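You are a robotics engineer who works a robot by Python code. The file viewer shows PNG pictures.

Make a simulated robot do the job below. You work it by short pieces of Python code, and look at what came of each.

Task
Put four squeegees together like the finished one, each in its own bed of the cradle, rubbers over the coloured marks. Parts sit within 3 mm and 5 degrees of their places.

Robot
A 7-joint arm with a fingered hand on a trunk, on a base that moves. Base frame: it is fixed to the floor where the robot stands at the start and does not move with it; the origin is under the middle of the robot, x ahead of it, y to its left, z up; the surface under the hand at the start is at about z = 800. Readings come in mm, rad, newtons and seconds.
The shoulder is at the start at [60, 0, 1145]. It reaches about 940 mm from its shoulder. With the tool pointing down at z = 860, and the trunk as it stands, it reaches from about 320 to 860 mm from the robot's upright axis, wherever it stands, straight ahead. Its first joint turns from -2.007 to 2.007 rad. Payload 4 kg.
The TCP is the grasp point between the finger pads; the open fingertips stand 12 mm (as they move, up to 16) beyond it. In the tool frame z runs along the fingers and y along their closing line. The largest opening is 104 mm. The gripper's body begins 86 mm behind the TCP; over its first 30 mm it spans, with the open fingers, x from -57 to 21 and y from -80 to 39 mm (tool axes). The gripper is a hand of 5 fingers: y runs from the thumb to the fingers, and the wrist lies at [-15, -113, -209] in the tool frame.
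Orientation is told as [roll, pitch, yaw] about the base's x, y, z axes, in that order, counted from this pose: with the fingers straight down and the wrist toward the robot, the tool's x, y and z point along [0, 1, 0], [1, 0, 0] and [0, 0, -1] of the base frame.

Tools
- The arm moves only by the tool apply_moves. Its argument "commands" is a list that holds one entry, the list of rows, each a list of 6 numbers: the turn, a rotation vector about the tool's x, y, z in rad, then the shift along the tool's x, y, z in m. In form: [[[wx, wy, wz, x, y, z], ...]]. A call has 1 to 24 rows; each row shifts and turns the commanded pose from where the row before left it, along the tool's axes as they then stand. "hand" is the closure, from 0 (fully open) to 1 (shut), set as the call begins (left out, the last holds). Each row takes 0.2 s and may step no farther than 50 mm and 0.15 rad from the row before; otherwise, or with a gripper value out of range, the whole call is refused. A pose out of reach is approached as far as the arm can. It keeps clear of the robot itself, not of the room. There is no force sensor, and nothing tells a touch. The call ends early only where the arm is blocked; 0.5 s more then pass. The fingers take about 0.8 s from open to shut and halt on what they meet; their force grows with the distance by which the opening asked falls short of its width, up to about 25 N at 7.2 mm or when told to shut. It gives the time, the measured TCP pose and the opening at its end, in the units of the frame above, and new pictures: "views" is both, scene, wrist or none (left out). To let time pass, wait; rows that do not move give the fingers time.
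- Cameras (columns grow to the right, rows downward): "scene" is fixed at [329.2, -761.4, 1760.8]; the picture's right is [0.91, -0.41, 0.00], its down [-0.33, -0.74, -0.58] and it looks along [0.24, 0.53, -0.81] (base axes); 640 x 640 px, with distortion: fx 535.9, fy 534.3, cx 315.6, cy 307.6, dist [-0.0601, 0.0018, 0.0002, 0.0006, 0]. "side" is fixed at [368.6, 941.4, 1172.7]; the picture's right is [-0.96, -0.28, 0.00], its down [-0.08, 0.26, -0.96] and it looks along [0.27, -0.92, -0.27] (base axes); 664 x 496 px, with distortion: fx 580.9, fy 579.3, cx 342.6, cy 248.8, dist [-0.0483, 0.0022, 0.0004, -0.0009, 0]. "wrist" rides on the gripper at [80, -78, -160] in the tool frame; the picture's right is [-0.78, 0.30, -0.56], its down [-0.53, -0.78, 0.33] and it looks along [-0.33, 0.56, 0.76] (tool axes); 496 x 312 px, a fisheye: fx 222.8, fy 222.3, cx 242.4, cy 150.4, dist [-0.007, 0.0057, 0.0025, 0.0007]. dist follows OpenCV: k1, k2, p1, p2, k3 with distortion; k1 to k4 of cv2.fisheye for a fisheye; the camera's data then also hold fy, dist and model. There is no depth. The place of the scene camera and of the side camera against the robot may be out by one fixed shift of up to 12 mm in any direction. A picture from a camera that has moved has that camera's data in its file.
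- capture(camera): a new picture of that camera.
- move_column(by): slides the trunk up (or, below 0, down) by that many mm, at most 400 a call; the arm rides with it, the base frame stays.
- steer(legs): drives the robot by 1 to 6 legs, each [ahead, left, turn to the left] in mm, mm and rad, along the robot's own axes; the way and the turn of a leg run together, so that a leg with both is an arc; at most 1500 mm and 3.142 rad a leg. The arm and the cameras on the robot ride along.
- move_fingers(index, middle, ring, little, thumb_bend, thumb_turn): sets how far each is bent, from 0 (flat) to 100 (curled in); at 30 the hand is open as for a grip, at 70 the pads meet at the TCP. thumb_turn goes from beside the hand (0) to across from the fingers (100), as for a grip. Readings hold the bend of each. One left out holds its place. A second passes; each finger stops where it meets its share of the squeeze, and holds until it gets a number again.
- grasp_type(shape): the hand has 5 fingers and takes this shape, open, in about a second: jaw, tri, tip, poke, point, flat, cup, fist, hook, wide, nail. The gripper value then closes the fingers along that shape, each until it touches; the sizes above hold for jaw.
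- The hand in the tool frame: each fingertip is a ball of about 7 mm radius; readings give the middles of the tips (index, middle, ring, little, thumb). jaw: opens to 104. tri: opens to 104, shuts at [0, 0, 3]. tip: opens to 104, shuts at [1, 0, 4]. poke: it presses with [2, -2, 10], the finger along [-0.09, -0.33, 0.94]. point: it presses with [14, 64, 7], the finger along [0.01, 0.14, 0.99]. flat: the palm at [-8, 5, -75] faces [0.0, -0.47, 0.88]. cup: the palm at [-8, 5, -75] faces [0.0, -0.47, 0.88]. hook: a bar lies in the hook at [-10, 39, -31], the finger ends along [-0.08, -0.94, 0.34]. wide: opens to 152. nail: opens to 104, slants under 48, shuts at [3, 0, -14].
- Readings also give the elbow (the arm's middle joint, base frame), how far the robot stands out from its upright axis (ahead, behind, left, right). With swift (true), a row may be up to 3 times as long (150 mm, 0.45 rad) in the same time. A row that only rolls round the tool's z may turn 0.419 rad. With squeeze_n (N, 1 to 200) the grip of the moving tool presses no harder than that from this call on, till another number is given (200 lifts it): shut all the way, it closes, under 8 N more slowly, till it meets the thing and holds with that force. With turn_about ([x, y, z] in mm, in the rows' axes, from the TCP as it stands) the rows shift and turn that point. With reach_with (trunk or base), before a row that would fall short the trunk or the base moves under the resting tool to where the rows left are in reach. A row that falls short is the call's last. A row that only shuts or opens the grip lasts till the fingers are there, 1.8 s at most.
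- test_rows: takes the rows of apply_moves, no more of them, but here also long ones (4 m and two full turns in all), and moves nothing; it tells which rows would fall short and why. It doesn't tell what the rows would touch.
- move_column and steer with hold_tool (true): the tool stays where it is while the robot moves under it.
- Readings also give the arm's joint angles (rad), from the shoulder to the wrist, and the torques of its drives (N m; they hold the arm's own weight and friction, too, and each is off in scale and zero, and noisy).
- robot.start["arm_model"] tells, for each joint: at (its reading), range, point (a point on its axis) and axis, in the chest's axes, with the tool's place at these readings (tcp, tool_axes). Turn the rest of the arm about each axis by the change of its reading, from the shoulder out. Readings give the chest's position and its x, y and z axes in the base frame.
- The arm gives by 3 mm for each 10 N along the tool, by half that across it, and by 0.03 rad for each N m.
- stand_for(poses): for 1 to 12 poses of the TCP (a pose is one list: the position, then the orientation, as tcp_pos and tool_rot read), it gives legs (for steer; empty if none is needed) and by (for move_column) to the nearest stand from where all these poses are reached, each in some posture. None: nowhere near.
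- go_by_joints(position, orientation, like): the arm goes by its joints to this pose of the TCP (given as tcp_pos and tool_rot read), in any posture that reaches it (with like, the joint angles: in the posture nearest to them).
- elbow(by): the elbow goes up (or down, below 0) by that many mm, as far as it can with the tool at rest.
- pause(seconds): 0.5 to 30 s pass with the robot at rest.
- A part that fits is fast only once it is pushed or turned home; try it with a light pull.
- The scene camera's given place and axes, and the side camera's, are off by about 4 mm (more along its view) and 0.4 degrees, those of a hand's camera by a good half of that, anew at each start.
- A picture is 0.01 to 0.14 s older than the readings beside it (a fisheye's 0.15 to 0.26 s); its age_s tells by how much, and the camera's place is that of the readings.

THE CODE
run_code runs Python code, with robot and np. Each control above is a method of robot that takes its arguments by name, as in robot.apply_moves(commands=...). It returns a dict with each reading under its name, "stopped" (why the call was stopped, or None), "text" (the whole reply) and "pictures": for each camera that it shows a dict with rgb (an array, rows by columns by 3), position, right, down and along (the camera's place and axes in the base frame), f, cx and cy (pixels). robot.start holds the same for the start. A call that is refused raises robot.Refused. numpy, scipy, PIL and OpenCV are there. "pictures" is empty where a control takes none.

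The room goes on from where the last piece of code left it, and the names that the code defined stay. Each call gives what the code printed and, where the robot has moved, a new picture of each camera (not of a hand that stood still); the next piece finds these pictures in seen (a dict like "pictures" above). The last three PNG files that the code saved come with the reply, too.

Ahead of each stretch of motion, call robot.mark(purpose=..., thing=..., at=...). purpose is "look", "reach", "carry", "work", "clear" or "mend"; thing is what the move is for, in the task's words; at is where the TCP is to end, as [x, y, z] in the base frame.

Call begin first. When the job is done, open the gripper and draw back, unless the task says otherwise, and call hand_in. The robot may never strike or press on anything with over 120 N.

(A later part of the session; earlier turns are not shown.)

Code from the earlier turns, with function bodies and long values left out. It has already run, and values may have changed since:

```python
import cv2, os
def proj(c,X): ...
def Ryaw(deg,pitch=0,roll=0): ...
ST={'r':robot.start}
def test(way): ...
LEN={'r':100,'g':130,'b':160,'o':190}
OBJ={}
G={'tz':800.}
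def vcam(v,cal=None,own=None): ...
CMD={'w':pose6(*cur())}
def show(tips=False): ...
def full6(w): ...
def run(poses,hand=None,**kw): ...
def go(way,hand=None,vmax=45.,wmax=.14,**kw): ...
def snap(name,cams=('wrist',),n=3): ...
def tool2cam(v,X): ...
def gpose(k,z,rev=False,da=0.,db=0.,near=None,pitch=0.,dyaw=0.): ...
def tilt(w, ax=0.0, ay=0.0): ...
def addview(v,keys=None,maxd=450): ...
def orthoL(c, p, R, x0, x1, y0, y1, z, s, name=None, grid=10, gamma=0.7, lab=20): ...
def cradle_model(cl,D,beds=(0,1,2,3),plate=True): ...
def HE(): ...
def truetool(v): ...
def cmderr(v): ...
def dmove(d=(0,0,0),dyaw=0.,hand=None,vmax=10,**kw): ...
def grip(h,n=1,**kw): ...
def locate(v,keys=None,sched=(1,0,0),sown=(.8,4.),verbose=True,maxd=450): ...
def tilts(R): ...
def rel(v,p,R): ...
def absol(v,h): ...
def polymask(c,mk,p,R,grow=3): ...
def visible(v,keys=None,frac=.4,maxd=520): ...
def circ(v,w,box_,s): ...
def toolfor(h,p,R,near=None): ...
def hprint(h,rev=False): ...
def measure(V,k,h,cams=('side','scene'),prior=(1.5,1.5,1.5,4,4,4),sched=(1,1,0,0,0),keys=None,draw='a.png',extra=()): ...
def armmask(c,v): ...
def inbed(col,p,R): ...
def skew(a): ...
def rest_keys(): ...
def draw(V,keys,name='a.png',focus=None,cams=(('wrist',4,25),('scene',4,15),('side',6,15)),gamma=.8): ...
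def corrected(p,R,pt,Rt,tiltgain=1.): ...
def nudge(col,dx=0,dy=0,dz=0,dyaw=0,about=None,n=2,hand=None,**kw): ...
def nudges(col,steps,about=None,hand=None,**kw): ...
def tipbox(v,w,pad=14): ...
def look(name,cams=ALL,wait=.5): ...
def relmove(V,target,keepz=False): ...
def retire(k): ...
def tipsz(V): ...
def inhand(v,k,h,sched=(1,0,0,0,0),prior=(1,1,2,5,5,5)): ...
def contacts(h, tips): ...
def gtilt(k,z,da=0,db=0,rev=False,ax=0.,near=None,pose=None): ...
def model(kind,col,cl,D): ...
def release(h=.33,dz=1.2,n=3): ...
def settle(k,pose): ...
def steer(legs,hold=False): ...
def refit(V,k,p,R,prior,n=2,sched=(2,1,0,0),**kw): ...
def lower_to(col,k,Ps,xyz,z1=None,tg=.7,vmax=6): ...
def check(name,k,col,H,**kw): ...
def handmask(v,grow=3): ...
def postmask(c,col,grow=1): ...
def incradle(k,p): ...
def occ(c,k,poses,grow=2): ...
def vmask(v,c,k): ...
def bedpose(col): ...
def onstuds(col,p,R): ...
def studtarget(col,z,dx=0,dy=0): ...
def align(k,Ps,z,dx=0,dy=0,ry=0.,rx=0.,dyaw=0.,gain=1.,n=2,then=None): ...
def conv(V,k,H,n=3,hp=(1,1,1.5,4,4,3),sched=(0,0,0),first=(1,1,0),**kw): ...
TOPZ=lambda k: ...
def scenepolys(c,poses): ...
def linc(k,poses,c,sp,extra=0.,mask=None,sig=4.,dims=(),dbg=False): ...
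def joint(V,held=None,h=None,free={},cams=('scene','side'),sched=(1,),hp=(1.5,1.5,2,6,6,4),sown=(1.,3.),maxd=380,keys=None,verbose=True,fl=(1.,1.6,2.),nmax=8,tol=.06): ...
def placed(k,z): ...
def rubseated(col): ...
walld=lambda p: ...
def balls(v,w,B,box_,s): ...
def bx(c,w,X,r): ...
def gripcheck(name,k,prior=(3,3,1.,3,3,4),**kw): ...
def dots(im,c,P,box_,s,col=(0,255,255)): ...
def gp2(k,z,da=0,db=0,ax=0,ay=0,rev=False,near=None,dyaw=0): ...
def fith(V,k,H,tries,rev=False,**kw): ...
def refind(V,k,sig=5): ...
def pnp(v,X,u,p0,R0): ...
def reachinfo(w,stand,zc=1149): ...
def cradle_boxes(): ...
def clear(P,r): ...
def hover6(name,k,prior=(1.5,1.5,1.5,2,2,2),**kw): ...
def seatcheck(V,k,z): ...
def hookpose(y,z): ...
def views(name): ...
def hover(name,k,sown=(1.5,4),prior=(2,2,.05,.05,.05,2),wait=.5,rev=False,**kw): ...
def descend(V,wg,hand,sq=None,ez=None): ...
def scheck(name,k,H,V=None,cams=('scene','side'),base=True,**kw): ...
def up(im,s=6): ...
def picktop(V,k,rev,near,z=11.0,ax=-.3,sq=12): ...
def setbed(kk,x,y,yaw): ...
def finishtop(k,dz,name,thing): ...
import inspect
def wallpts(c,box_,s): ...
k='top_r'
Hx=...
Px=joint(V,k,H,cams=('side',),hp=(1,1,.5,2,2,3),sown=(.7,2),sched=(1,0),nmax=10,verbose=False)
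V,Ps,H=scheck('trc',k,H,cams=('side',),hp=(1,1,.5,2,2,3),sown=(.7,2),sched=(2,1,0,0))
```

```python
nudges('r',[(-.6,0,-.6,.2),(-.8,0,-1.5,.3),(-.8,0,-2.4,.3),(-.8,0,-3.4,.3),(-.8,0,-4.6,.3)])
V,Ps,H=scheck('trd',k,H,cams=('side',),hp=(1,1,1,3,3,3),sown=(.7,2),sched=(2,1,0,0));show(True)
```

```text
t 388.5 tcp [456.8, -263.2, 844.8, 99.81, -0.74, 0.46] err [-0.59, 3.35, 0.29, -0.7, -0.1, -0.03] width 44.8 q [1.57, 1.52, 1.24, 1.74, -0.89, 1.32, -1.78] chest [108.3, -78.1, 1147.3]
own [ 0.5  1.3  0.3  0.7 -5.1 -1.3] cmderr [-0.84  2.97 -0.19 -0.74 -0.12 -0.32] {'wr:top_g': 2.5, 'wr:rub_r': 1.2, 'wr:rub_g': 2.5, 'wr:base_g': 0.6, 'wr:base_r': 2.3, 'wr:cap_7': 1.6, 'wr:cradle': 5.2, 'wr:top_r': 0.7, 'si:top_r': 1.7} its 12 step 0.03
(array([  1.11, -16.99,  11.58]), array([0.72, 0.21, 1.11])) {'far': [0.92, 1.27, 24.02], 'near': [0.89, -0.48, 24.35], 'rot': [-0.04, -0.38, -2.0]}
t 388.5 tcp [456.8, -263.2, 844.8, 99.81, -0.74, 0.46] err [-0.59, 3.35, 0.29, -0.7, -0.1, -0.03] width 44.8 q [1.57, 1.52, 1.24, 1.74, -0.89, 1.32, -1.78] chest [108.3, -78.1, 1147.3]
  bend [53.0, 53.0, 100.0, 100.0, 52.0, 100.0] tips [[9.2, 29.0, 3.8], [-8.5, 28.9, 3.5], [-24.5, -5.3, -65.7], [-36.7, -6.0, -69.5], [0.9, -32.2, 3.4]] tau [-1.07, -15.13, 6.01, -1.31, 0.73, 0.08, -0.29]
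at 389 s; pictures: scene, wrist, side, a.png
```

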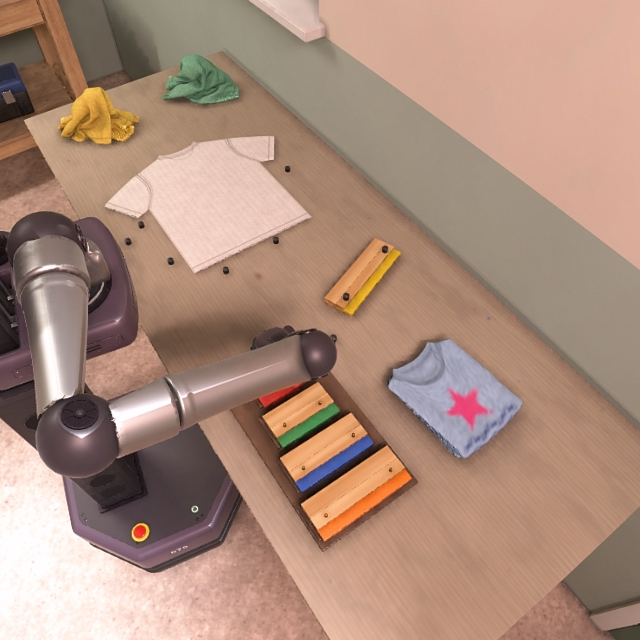

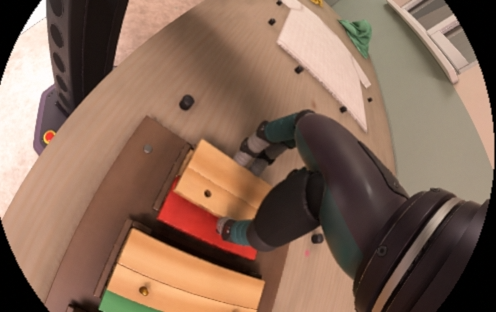

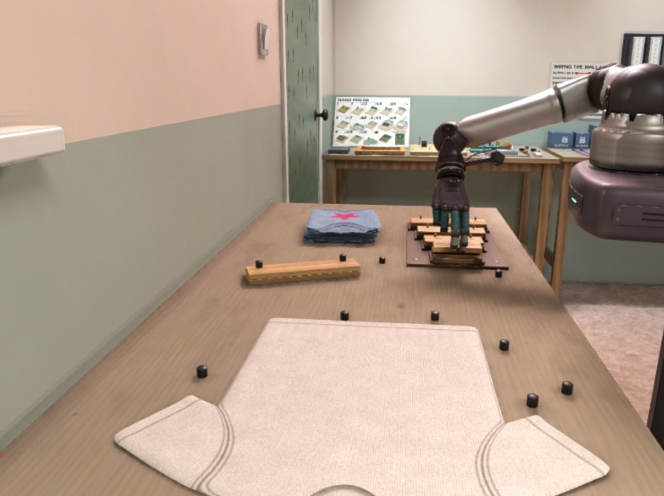

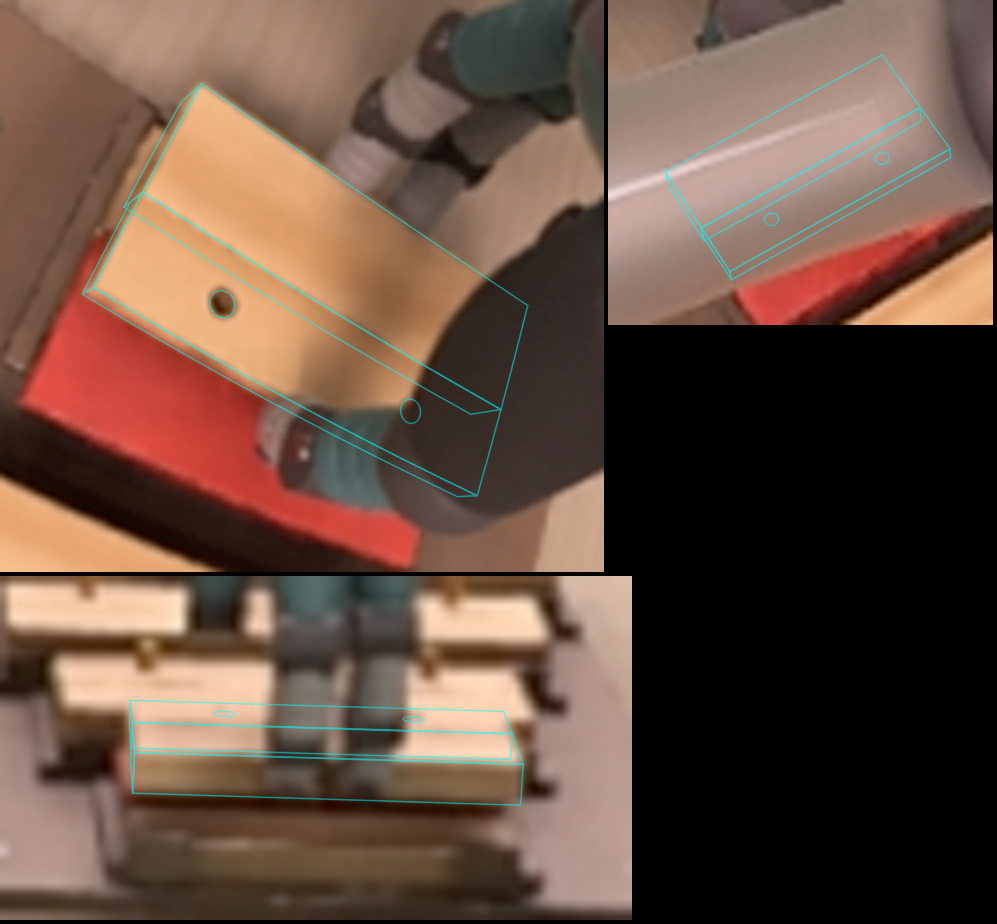

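```python
nudges('r',[(-.2,-.1,-3,.3),(-.3,-.2,-6.2,.5),(-.3,-.2,-7.8,.5)])
w=np.array(CMD['w']);robot.mark(purpose='clear',thing='red squeegee top half',at=[float(x) for x in w[:3]+[0,0,33]])
run([(w[:3]+[0,0,z],Ryaw(*w[3:])) for z in (0,.7,6,20,33)],hand=1-57/104)
V=look('tre');show();placed(k,11.3)
Ps=joint(V,free={k:[1,1,3,3,3,1.5],'base_r':[1,1,.05,.05,.05,1.5],'rub_r':[1,1,.05,.05,.05,1.5]},cams=('side',),sched=(2,1,0),nmax=12)
for kk in ('base_r','rub_r',k): print(kk,inbed('r',*Ps[kk]))
draw(V,[k],cams=(('wrist',5,20),('side',10,15)))
```

```text
t 392.3 tcp [458.7, -261.9, 869.1, 100.27, -0.74, 0.46] err [1.16, 4.42, -0.61, -0.74, -0.1, -0.03] width 58.2 q [1.58, 1.47, 1.29, 1.76, -0.85, 1.36, -1.77] chest [107.5, -76.5, 1145.8]
own [ 0.2 -0.1 -0.4  3.3 -5.9  0.8] cmderr [-0.5   3.79 -0.66 -0.63 -0.37 -0.5 ] {'wr:top_r': 1.2, 'wr:top_g': 2.9, 'wr:rub_r': 4.3, 'wr:rub_g': 2.2, 'wr:base_g': 1.1, 'wr:base_r': 0.8, 'wr:cap_7': 1.1, 'wr:cradle': 3.3, 'si:top_r': 2.2, 'si:base_r': 2.0, 'si:rub_r': 0.5} its 12 step 0.05
base_r (array([ 0.52,  0.92, -0.  ]), array([ 0.  , -0.  ,  1.46]))
rub_r (array([0.32, 0.67, 8.  ]), array([ 0.01, -0.  ,  0.93]))
top_r (array([ 0.07,  0.83, 12.38]), array([0.74, 0.02, 0.83]))
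at 392 s; pictures: scene, wrist, side, a.png
```

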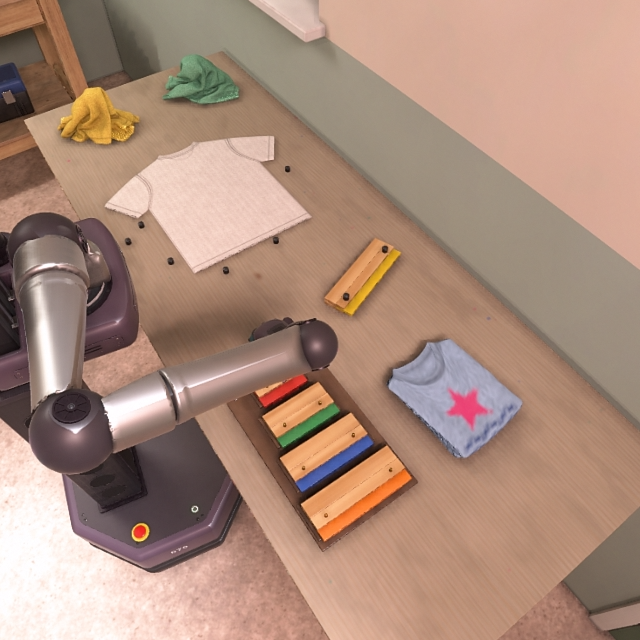

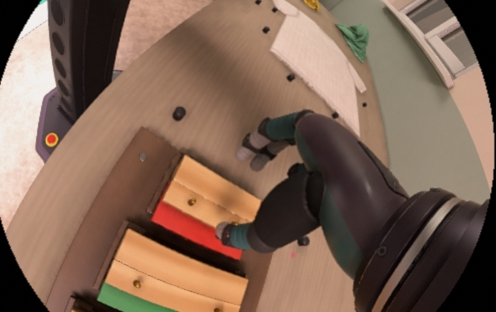

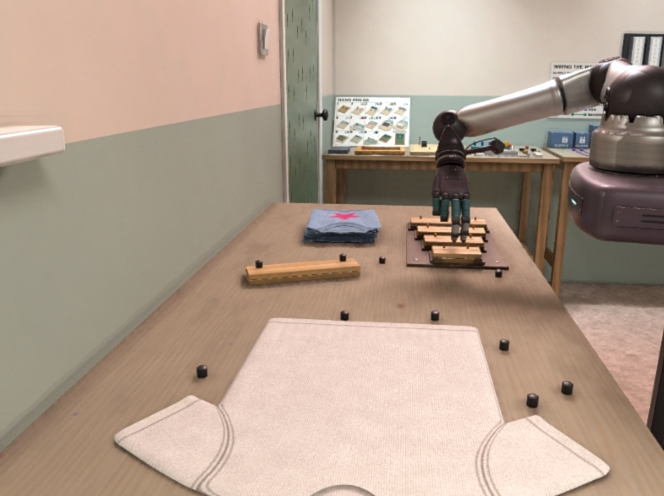

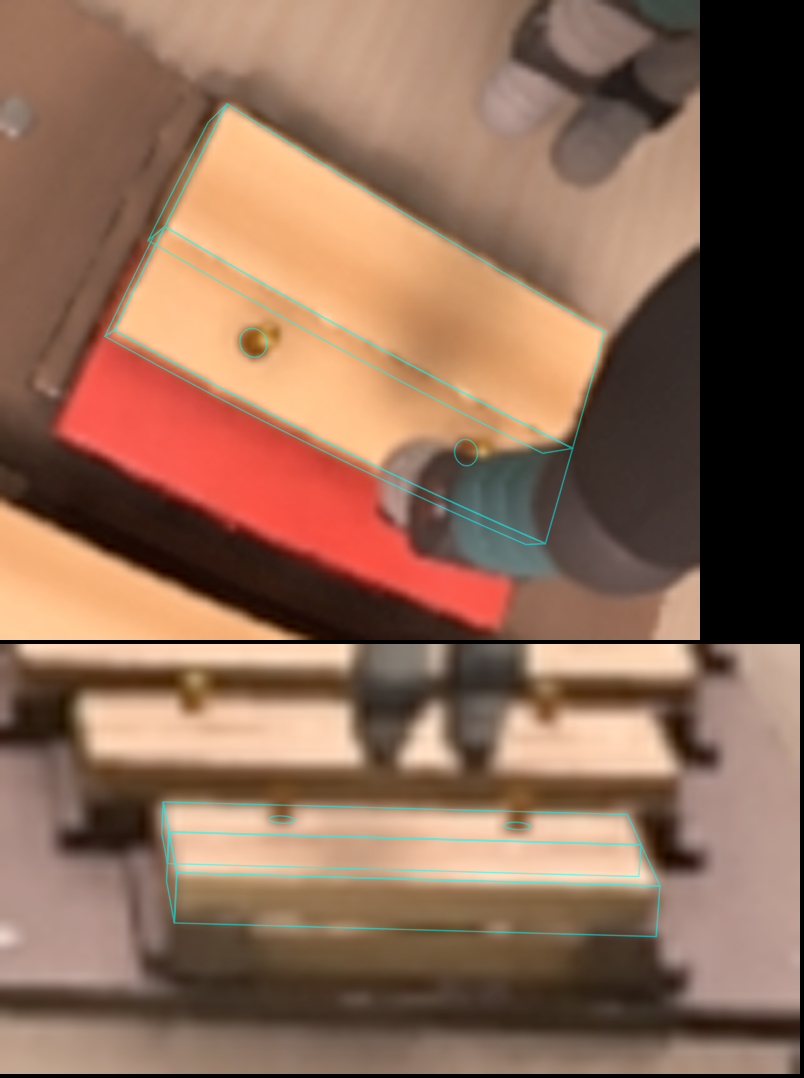

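```python
for kk in ('base_r','rub_r'): settle(kk,Ps[kk])
settle(k,Ps[k])
def stud(col,end):
    o=OBJ['base_'+col];s=LEN[col]/2-25;return o['p']+o['R']@[s*end,0,0]
ST0=(105.5,-79.6,0)
for col in 'rgbo':
    for end in (1,-1):
        p=stud(col,end);print(col,end,p.round(1),[(y,reachinfo([p[0],p[1],843,y,0,0],ST0)) for y in (5,)])
for i in range(8):
    p=OBJ['cap_%d'%i]['p'];print(i,p.round(0),[(y,(reachinfo([p[0],p[1],813,y,0,0],ST0) or [None])[0]) for y in (-90,-60,-30,5,40,70,100)])
print(robot.start['arm_model'])
print({a:b for a,b in ST['r'].items() if a not in ('text','pictures')})
```

```text
r 1 [ 434.7 -285.2  808.3] [(5, (np.float64(0.38), [1.12, 0.78, 0.17, 2.27, -1.15, -0.5, 0.06]))]
r -1 [ 483.7 -275.4  808.3] [(5, (np.float64(0.45), [1.47, 0.97, 0.71, 2.2, -0.13, -0.18, -1.06]))]
g 1 [ 435.1 -374.6  808.3] [(5, (np.float64(0.46), [1.5, 0.89, 0.44, 2.03, 1.25, 0.3, -2.53]))]
g -1 [ 513.9 -361.   808.3] [(5, (np.float64(0.6), [1.36, 0.95, 0.54, 1.93, 1.22, 0.17, -2.36]))]
b 1 [ 434.7 -464.5  808.3] [(5, (np.float64(0.63), [1.14, 0.91, -0.08, 1.75, 1.27, 0.71, -2.37]))]
b -1 [ 543.  -445.3  808.3] [(5, (np.float64(0.85), [0.98, 0.96, 0.02, 1.63, 1.24, 0.57, -2.15]))]
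o 1 [ 436.1 -555.6  808.3] [(5, (np.float64(0.79), [1.16, 1.05, -0.15, 1.41, 1.11, 0.86, -2.16]))]
o -1 [ 574.  -531.1  808.3] [(5, (np.float64(1.03), [0.74, 1.18, -0.47, 1.25, 1.41, 0.94, -1.97]))]
0 [313. 281. 801.] [(-90, np.float64(0.54)), (-60, np.float64(0.62)), (-30, np.float64(0.77)), (5, np.float64(0.6)), (40, np.float64(0.44)), (70, np.float64(0.42)), (100, np.float64(0.52))]
1 [270. 238. 801.] [(-90, np.float64(0.6)), (-60, np.float64(0.59)), (-30, np.float64(0.6)), (5, np.float64(0.47)), (40, np.float64(0.3)), (70, np.float64(0.26)), (100, np.float64(0.35))]
2 [350. 132. 801.] [(-90, np.float64(0.63)), (-60, np.float64(0.53)), (-30, np.float64(0.39)), (5, np.float64(0.21)), (40, np.float64(0.12)), (70, np.float64(0.18)), (100, np.float64(0.32))]
3 [460.  51. 801.] [(-90, np.float64(0.71)), (-60, np.float64(0.53)), (-30, np.float64(0.36)), (5, np.float64(0.24)), (40, np.float64(0.27)), (70, np.float64(0.4)), (100, np.float64(0.58))]
4 [602.  91. 801.] [(-90, np.float64(0.86)), (-60, np.float64(0.88)), (-30, np.float64(0.79)), (5, np.float64(0.66)), (40, np.float64(0.7)), (70, np.float64(0.86)), (100, np.float64(1.08))]
5 [730. 325. 801.] [(-90, None), (-60, None), (-30, np.float64(0.67)), (5, np.float64(1.01)), (40, np.float64(1.05)), (70, np.float64(0.87)), (100, np.float64(0.42))]
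6 [ 608. -223.  801.] [(-90, np.float64(0.9)), (-60, np.float64(0.72)), (-30, np.float64(0.64)), (5, np.float64(0.7)), (40, np.float64(0.9)), (70, np.float64(0.96)), (100, np.float64(0.89))]
7 [ 367. -201.  801.] [(-90, np.float64(0.17)), (-60, np.float64(0.05)), (-30, np.float64(0.02)), (5, np.float64(0.13)), (40, np.float64(0.3)), (70, np.float64(0.43)), (100, np.float64(0.48))]
{'at': [-1.26763, 0.72134, -0.73217, 1.36432, 0.02356, 0.70668, 0.77615], 'range': [[-1.95477, 1.95477], [-0.31416, 2.70526], [-2.56563, 2.56563], [0.03491, 2.6529], [-2.86234, 2.86234], [-2.00713, 2.00713], [-3.00197, 3.00197]], 'point': [[58.9, -2.2, -99.8], [58.8, -2.4, 0.2], [79.4, 63.6, 79.2], [127.5, 217.6, 263.5], [220.3, 268.7, 227.2], [417.5, 377.3, 149.8], [459.7, 377.4, 94.0]], 'axis': [[0.0011, 0.0021, -1.0], [-0.9544, 0.2986, -0.0004], [0.1964, 0.6286, 0.7525], [-0.5594, 0.7021, -0.4406], [0.8284, 0.4562, -0.3249], [-0.5586, 0.7148, -0.4207], [0.6039, 0.0028, -0.7971]], 'slides': [False, False, False, False, False, False, False], 'tcp': [531.5, 393.0, -59.1], 'tool_axes': [[-0.0003, 1.0, 0.0033], [1.0, 0.0003, 0.0026], [0.0026, 0.0033, -1.0]]}
{'stopped': None, 'time_s': 392.3, 'tcp_pos': [458.7, -261.9, 869.1], 'tool_rot': [0.008, -0.013, 1.75], 'gripper_width': 58.2, 'shape': 'tri', 'bend': [48.0, 48.0, 95.0, 96.0, 47.0, 100.0], 'fingertips': [[9.5, 36.2, 4.6], [-8.4, 35.9, 4.2], [-25.7, -7.1, -56.1], [-36.1, -8.1, -62.2], [-0.3, -37.2, 2.8]], 'joint angles': [1.58, 1.473, 1.288, 1.758, -0.848, 1.36, -1.768], 'joint torques': [-1.12, -14.73, 6.05, -1.85, 0.64, 0.04, -0.32], 'elbow': [161.6, -425.8, 1179.1], 'trunk travel left (down, up)': [-725.0, 265.0], 'robot x, y, heading': [105.6, -79.6, 0.003], 'stands out': [433.0, 276.0, 276.0, 410.0], 'chest position': [107.5, -76.5, 1145.8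], 'chest axes': [[1.0, 0.0003, -0.0007], [-0.0003, 1.0, 0.001], [0.0007, -0.001, 1.0]]}
at 392 s; pictures: none, as the robot has not moved
```

```python
k='cap_6';pc=OBJ[k]['p'];w0=np.array(CMD['w'])
wh=np.array([pc[0]-1.2,pc[1]-2,G['tz']+29,5,-.5,0])
way=[[w0[0]+30,w0[1]+8,874,82,0,0],[wh[0]-12,wh[1]-2,868,12,-.5,0],list(wh)]
tt=test(way);print(tt);assert 'every row' in tt
robot.mark(purpose='reach',thing='cap',at=[float(pc[0]),float(pc[1]),G['tz']+12.5])
go(way,hand=1-28/104)
V=look('c6h');show(True)
Ps=joint(V,free={k:[2,2,.05,.05,.05,.05]},sown=(1.5,4),sched=(2,1,0),nmax=12)
print((Ps[k][0]-pc).round(2),rel(V['wrist'],*Ps[k])[0].round(2),tipsz(V));draw(V,[k],cams=(('wrist',8,40),('scene',8,25),('side',10,25)))
```

```text
every row is in reach
fingertips at the last pose, as now bent (base frame): [[641.0, -213.0, 827.0], [643.0, -231.0, 827.0], [601.0, -251.0, 887.0], [601.0, -262.0, 893.0], [569.0, -229.0, 827.0]]
t 396.1 tcp [608.4, -223.3, 831.0, 4.41, -0.34, -0.06] err [1.52, 2.2, 0.54, -0.59, 0.16, -0.06] width 27.1 q [0.76, 0.89, 0.32, 1.98, -0.6, -0.27, -0.07] chest [109.2, -77.1, 1145.2]
  bend [59.0, 59.0, 95.0, 96.0, 60.0, 100.0] tips [[8.2, 20.8, 4.1], [-7.6, 20.9, 3.8], [-25.7, -7.1, -56.1], [-36.1, -8.1, -62.2], [-0.1, -22.6, 3.0]] tau [-0.84, -15.12, 1.26, -4.78, -0.2, -1.06, -0.36]
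own [ 0.4  0.9  3.6 -5.2  3.9 -2.3] cmderr [ 0.95  3.03  3.14 -0.69  0.29 -0.21] {'wr:cradle': 0.5, 'sc:cap_6': 1.3, 'si:cap_6': 1.9} its 10 step 0.02
[ 0.18  0.02 -0.  ] [-0.92  0.24 32.15] [28.1 28.4 29.1]
at 396 s; pictures: scene, wrist, side, a.png
```

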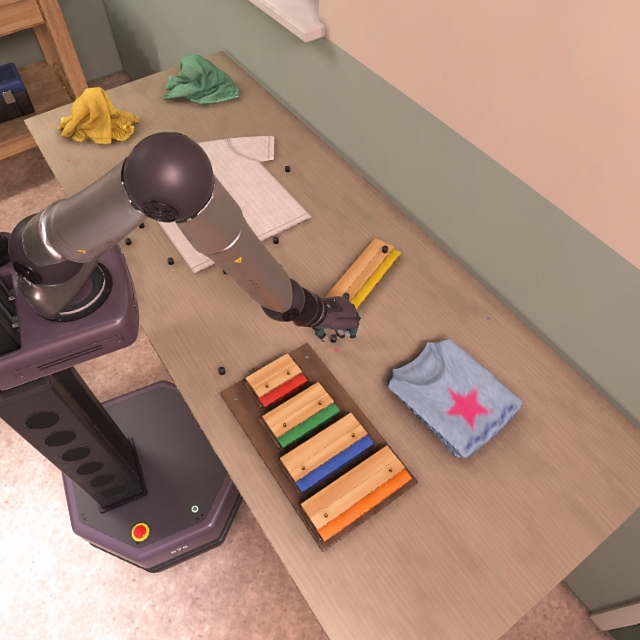

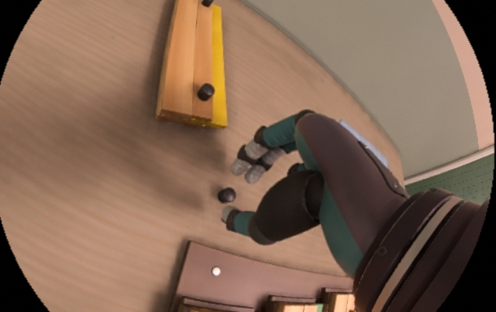

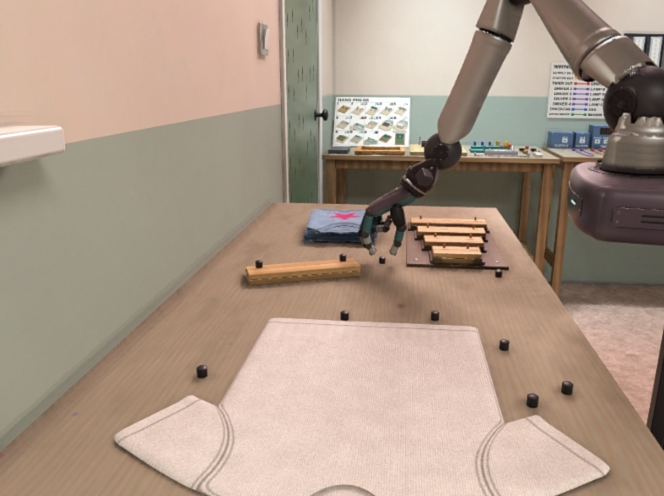

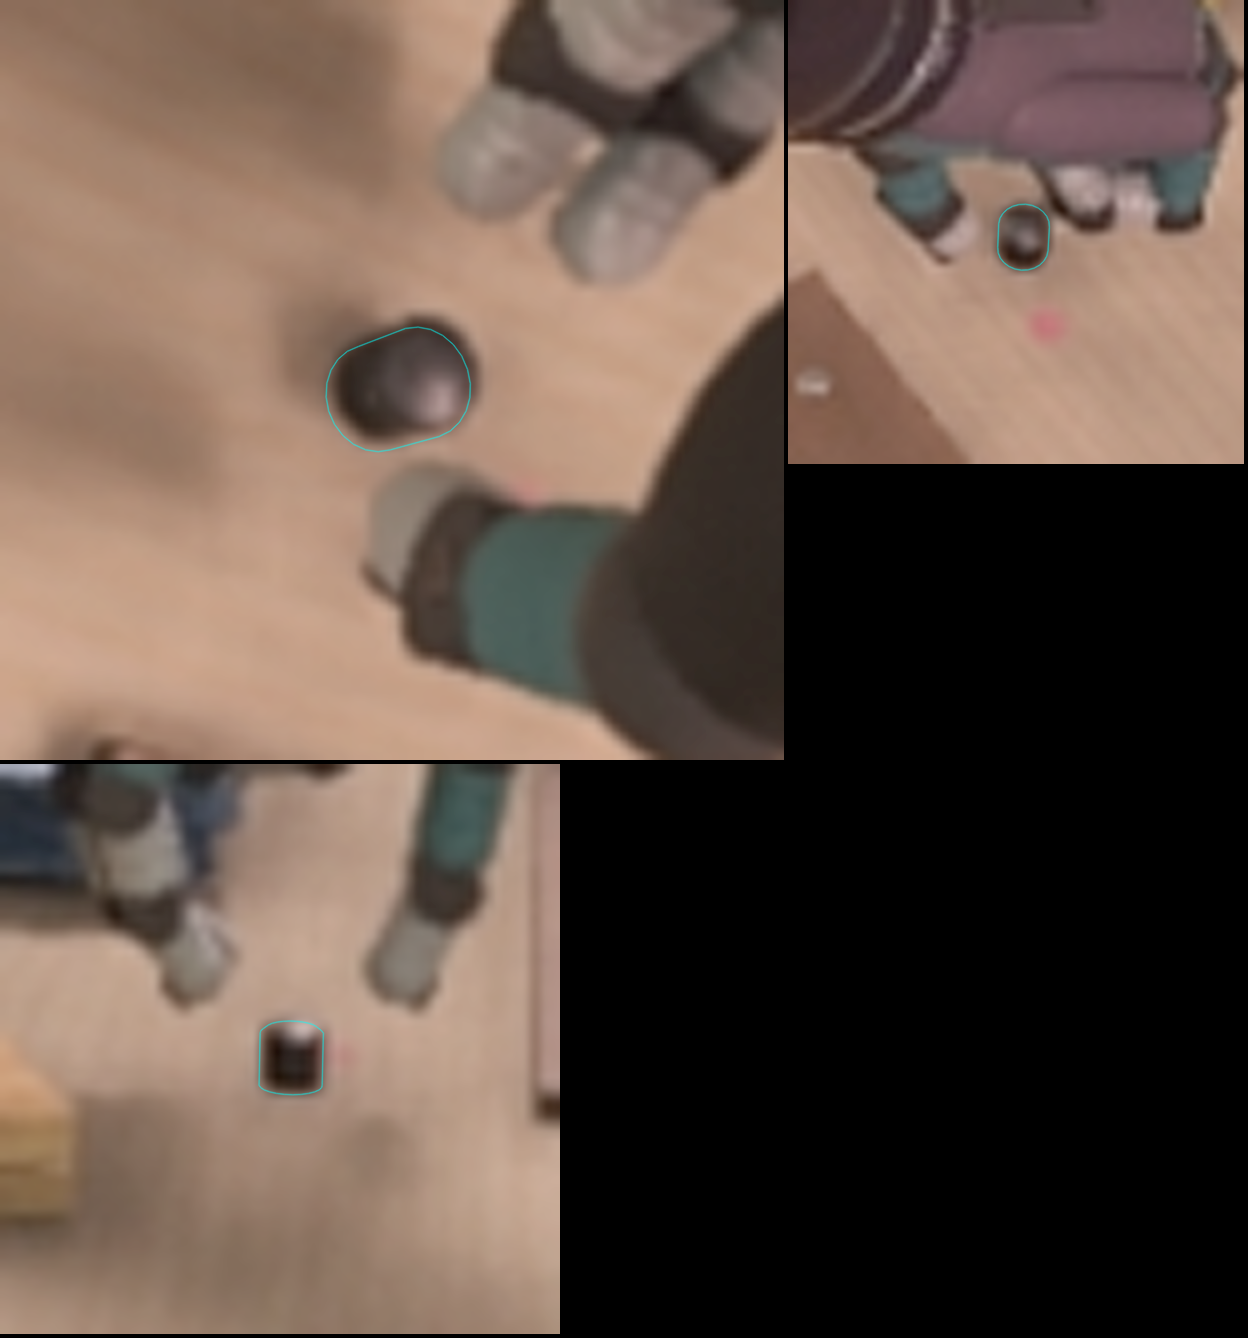

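```python
import types
fs=[n for n,f in globals().items() if isinstance(f,types.FunctionType)]
have=[];no=[]
for n in fs:
    try: inspect.getsource(globals()[n]);have.append(n)
    except Exception: no.append(n)
print('src:',have);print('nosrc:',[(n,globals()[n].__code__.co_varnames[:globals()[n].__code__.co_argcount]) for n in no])
v=V['wrist'];print(type(v['raw']),getattr(v['raw'],'keys',lambda:v['raw'].shape)(),v['cam'],v['own'],v['objs'] if not isinstance(v['objs'],dict) else list(v['objs']))
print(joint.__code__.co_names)
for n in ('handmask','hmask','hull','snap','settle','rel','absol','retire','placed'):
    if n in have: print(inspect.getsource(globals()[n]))
```

```text
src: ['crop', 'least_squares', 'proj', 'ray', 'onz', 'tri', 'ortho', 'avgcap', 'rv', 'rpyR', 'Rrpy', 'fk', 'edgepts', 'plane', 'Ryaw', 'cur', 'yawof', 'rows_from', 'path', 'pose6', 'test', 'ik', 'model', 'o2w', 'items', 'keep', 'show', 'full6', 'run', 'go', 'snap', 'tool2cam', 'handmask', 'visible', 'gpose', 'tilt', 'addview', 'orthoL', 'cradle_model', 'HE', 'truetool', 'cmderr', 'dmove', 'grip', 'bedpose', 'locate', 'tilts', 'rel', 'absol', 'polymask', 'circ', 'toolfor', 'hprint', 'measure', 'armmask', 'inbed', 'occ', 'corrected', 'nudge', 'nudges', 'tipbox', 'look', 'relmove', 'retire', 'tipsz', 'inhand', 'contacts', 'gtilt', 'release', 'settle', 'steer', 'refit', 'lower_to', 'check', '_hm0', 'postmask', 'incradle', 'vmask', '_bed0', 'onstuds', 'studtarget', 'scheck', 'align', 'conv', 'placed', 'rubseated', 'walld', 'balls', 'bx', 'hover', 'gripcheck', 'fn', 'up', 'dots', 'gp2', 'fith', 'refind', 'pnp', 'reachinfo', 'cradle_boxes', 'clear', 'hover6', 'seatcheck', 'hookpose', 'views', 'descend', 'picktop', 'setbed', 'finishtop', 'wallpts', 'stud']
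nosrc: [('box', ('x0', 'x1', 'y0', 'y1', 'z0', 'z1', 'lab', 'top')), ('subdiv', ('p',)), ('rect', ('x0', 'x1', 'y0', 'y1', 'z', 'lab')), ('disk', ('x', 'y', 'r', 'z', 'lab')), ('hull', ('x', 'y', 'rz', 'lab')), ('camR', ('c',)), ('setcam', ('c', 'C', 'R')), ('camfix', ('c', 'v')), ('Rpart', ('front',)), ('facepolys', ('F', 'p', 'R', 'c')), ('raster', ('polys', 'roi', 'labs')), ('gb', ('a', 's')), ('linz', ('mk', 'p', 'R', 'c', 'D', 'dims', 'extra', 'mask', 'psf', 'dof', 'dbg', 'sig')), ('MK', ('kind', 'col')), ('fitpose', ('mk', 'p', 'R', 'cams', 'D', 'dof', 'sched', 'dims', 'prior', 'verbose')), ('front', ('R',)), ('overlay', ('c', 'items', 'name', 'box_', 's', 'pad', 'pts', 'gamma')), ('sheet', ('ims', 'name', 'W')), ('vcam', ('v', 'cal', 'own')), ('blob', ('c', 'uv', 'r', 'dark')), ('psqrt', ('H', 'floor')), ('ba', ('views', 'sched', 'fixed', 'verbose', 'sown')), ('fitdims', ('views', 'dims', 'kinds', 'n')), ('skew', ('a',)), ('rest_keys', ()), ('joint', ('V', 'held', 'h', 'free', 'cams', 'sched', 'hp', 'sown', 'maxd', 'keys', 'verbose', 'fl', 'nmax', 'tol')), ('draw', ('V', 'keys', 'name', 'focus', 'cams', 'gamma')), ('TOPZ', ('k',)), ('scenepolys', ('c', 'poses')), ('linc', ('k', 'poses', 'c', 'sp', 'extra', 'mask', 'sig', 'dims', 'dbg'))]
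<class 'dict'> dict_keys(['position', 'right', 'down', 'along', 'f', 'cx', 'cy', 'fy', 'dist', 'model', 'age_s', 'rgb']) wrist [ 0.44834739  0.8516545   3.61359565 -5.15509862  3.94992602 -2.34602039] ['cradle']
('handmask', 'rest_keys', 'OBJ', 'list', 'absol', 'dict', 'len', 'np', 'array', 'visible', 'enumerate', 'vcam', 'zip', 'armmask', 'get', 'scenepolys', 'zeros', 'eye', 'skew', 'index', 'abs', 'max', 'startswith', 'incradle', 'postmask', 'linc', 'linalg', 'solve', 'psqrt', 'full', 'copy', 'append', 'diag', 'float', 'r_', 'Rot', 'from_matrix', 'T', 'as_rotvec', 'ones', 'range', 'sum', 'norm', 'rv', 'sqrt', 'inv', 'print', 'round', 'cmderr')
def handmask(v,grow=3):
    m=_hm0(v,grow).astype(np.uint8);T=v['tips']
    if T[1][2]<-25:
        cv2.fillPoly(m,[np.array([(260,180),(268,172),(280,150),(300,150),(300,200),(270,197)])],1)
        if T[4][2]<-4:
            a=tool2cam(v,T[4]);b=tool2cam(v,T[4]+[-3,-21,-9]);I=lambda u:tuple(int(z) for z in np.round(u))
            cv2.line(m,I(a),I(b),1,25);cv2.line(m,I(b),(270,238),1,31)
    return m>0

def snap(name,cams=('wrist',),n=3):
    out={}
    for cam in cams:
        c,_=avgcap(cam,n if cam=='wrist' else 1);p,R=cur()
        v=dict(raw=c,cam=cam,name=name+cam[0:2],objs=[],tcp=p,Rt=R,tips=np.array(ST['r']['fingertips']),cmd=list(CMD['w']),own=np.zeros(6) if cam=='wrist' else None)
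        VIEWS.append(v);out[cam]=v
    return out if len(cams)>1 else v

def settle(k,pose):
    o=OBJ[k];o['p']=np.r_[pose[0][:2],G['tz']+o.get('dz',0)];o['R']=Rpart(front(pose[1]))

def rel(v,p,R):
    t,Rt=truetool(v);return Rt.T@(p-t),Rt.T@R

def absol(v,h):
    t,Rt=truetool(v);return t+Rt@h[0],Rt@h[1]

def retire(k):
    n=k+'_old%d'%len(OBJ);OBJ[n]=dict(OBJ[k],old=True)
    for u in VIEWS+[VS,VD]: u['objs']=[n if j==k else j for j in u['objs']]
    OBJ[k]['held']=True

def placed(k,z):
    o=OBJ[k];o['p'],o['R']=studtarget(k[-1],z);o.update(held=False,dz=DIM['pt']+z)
at 396 s; pictures: none, as the robot has not moved
```

```python
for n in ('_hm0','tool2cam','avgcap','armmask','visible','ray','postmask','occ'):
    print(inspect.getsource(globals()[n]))
import dis
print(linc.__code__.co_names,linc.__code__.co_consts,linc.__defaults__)
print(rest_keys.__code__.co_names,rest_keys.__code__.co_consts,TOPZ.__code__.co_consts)
im=V['wrist']['raw']['rgb']
def zoom(im,b,s,g=1.):
    x=np.asarray(im,float)[b[1]:b[3],b[0]:b[2]]/255;x=cv2.resize(np.clip(x,0,1)**g,None,fx=s,fy=s,interpolation=cv2.INTER_CUBIC);return (np.clip(x,0,1)*255).astype(np.uint8)
cv2.imwrite('a.png',np.hstack([zoom(im,(206,175,246,215),16,.6),zoom(im,(186,72,226,112),16,.6)])[...,::-1])
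```

```text
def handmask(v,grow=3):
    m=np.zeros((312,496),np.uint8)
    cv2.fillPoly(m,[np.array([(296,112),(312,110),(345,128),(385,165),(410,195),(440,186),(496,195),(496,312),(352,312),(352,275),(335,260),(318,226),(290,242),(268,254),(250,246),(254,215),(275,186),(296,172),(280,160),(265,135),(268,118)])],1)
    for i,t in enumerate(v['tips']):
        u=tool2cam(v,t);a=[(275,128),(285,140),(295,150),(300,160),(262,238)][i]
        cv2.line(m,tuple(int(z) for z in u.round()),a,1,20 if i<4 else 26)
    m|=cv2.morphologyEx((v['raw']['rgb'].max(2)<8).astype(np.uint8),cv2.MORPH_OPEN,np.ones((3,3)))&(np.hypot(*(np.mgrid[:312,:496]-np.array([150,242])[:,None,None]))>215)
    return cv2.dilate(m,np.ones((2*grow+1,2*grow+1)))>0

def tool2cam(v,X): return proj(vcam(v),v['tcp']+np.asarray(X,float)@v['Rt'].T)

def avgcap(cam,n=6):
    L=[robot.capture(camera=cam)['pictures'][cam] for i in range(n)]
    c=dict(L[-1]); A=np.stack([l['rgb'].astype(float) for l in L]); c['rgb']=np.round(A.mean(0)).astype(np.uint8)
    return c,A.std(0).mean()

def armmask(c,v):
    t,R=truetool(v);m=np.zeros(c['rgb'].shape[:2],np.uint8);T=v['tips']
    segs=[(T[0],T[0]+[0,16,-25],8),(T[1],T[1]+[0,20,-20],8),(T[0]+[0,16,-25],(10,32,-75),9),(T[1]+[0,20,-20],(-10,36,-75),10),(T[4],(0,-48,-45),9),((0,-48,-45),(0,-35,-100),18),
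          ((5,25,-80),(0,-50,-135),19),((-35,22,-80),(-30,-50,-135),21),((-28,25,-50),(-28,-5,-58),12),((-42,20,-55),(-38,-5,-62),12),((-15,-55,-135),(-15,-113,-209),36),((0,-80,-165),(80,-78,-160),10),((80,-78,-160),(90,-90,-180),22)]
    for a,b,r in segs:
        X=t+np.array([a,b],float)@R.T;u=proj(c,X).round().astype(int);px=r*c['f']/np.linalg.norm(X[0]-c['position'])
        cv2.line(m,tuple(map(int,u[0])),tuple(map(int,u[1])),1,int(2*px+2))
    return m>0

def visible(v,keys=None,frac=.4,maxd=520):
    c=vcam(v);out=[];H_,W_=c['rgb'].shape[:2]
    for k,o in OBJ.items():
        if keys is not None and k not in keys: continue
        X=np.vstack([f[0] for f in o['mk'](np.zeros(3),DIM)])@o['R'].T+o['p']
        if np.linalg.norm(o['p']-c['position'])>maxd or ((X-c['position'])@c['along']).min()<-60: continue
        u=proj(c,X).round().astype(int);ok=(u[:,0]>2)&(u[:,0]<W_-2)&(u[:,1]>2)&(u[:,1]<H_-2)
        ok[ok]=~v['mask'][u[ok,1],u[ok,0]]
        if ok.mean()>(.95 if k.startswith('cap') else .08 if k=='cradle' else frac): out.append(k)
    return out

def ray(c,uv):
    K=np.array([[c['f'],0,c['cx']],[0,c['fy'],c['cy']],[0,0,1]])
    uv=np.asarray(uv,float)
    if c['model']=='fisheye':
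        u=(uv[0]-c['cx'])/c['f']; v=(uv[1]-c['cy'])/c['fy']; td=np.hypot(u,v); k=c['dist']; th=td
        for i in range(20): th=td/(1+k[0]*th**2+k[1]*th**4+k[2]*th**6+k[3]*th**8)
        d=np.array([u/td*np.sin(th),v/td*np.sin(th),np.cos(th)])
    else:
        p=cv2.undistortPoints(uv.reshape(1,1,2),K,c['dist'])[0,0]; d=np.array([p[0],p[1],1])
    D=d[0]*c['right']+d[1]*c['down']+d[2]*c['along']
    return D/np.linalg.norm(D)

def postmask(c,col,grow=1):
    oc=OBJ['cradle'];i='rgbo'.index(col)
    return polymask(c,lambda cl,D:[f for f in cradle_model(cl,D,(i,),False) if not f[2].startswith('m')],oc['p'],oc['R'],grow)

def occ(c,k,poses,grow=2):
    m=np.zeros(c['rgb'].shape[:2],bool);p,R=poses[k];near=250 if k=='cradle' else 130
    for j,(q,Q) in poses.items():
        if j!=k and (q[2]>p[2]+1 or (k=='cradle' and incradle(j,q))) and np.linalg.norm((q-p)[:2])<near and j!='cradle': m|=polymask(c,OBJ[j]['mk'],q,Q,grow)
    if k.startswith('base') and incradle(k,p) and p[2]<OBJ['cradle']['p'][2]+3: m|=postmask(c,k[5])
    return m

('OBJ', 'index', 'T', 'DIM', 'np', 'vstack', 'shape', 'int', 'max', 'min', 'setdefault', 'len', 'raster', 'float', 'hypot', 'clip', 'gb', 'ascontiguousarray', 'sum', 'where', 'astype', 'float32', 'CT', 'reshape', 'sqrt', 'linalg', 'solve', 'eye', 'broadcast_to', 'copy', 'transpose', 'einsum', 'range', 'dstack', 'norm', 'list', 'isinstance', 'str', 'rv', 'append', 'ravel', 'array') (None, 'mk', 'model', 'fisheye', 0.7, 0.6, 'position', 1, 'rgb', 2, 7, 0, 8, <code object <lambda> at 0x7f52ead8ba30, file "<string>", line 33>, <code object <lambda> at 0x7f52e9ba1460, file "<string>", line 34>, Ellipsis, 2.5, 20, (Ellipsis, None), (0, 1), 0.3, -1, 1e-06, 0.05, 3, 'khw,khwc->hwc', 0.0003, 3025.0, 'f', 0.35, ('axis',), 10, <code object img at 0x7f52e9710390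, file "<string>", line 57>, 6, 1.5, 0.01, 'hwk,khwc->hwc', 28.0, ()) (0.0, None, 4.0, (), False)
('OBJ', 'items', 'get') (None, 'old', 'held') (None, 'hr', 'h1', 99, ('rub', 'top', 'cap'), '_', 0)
at 396 s; pictures: a.png
```

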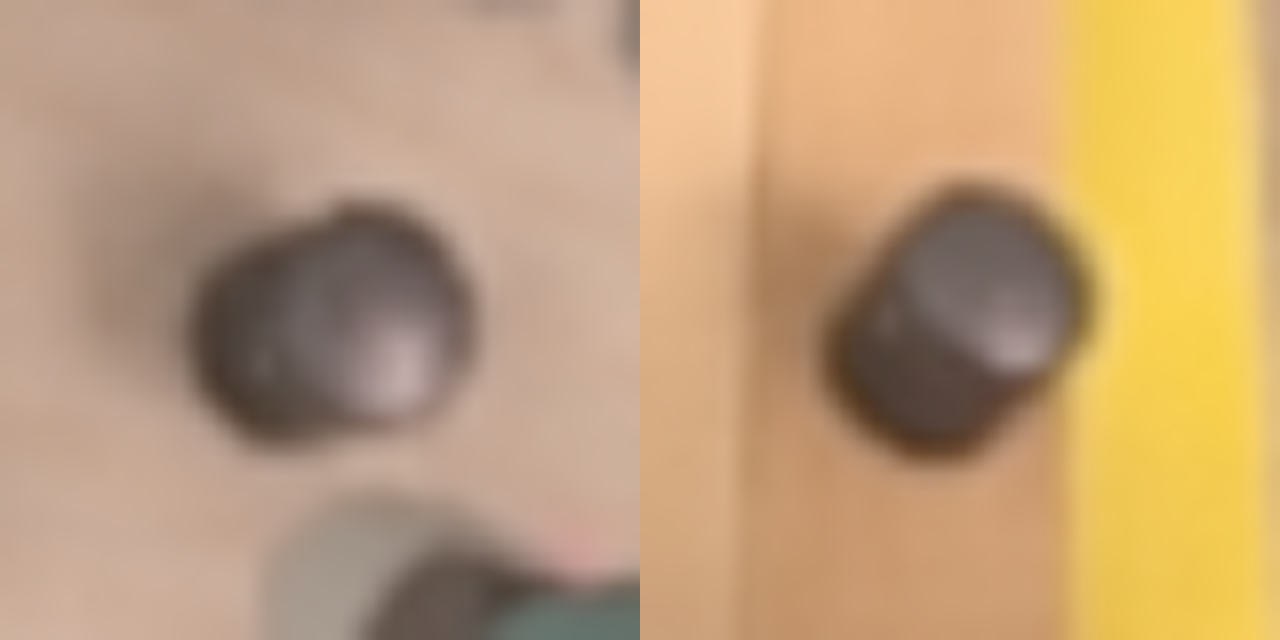

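```python
_hm_old=handmask;_vis_old=visible
def tippx(v,X):
    # tool-frame point -> wrist pixel via hand-eye, and px per mm
    c=vcam(v);t,R=truetool(v);W=t+R@np.asarray(X,float);return proj(c,W),c['f']/np.linalg.norm(W-c['position'])
def handmask(v,grow=3):
    T=v['tips']
    if not(T[0][1]<27 and T[1][2]>-10): return _hm_old(v,grow)
    S=4;m=np.zeros((312,496),np.uint8)
    cv2.fillPoly(m,[np.array([(296,112),(312,110),(345,128),(385,165),(410,195),(440,186),(496,195),(496,312),(352,312),(352,275),(335,260),(318,226),(290,242),(268,250),(250,240),(252,212),(272,186),(290,172),(275,165),(262,135),(268,118)])],1)
    m|=cv2.morphologyEx((v['raw']['rgb'].max(2)<8).astype(np.uint8),cv2.MORPH_OPEN,np.ones((3,3)))&(np.hypot(*(np.mgrid[:312,:496]-np.array([150,242])[:,None,None]))>215)
    m=cv2.dilate(m,np.ones((2*grow+1,2*grow+1)))>0
    yy,xx=np.mgrid[:312,:496];P=np.stack([xx,yy],-1).astype(float)
    def seg(a,b,r):
        a=np.array(a,float);d=np.array(b,float)-a;t=np.clip((P-a)@d/(d@d),0,1);return np.linalg.norm(P-a-t[...,None]*d,axis=-1)<r
    for i,off,e in ((0,(0,13,-17),(275,130)),(1,(0,17,-14),(288,142)),(4,(0,-9,-18),(262,226))):
        a,s=tippx(v,T[i]);b,s2=tippx(v,T[i]+off);m|=seg(a,b,7*s+1.8)|seg(b,e,8.5*s2+2.5)
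    return m
def visible(v,keys=None,frac=.4,maxd=520):
    out=_vis_old(v,keys,frac,maxd)
    t,R=truetool(v)
    for k,o in OBJ.items():
        if k[:3]=='cap' and not o.get('old') and not o.get('held') and k not in out and (keys is None or k in keys) and np.linalg.norm(o['p']-t)<45: out.append(k)
    return out
def showmask(v,box_,s,keys=(),poses=None):
    c=vcam(v);m=handmask(v);im=zoom(c['rgb'],box_,s,.7);mm=cv2.resize(m[box_[1]:box_[3],box_[0]:box_[2]].astype(np.uint8),None,fx=s,fy=s,interpolation=cv2.INTER_NEAREST)
    im[(mm-cv2.erode(mm,np.ones((3,3))))>0]=(255,0,0);return im
V['wrist']['own']=np.zeros(6)
Ps=joint(V,free={k:[1,1,.05,.05,.05,.05]},sown=(1.2,3),sched=(2,1,0,0),nmax=12)
print((Ps[k][0]-pc).round(2),rel(V['wrist'],*Ps[k])[0].round(2),tipsz(V));draw(V,[k],cams=(('wrist',8,40),('scene',8,25),('side',10,25)))
cv2.imwrite('b.png',showmask(V['wrist'],(190,110,330,260),7)[...,::-1])
```

```text
own [ 0.1 -0.2  0.6 -9.4  1.4  0.6] cmderr [ 0.59  1.93  0.17 -0.52  0.17 -0.46] {'wr:cap_6': 2.6, 'wr:cradle': 1.3, 'sc:cap_6': 1.0, 'si:cap_6': 2.3} its 6 step 0.04
[ 0.12 -0.11  0.  ] [ 0.15  0.55 29.17] [25.1 25.5 26. ]
at 396 s; pictures: a.png, b.png
```

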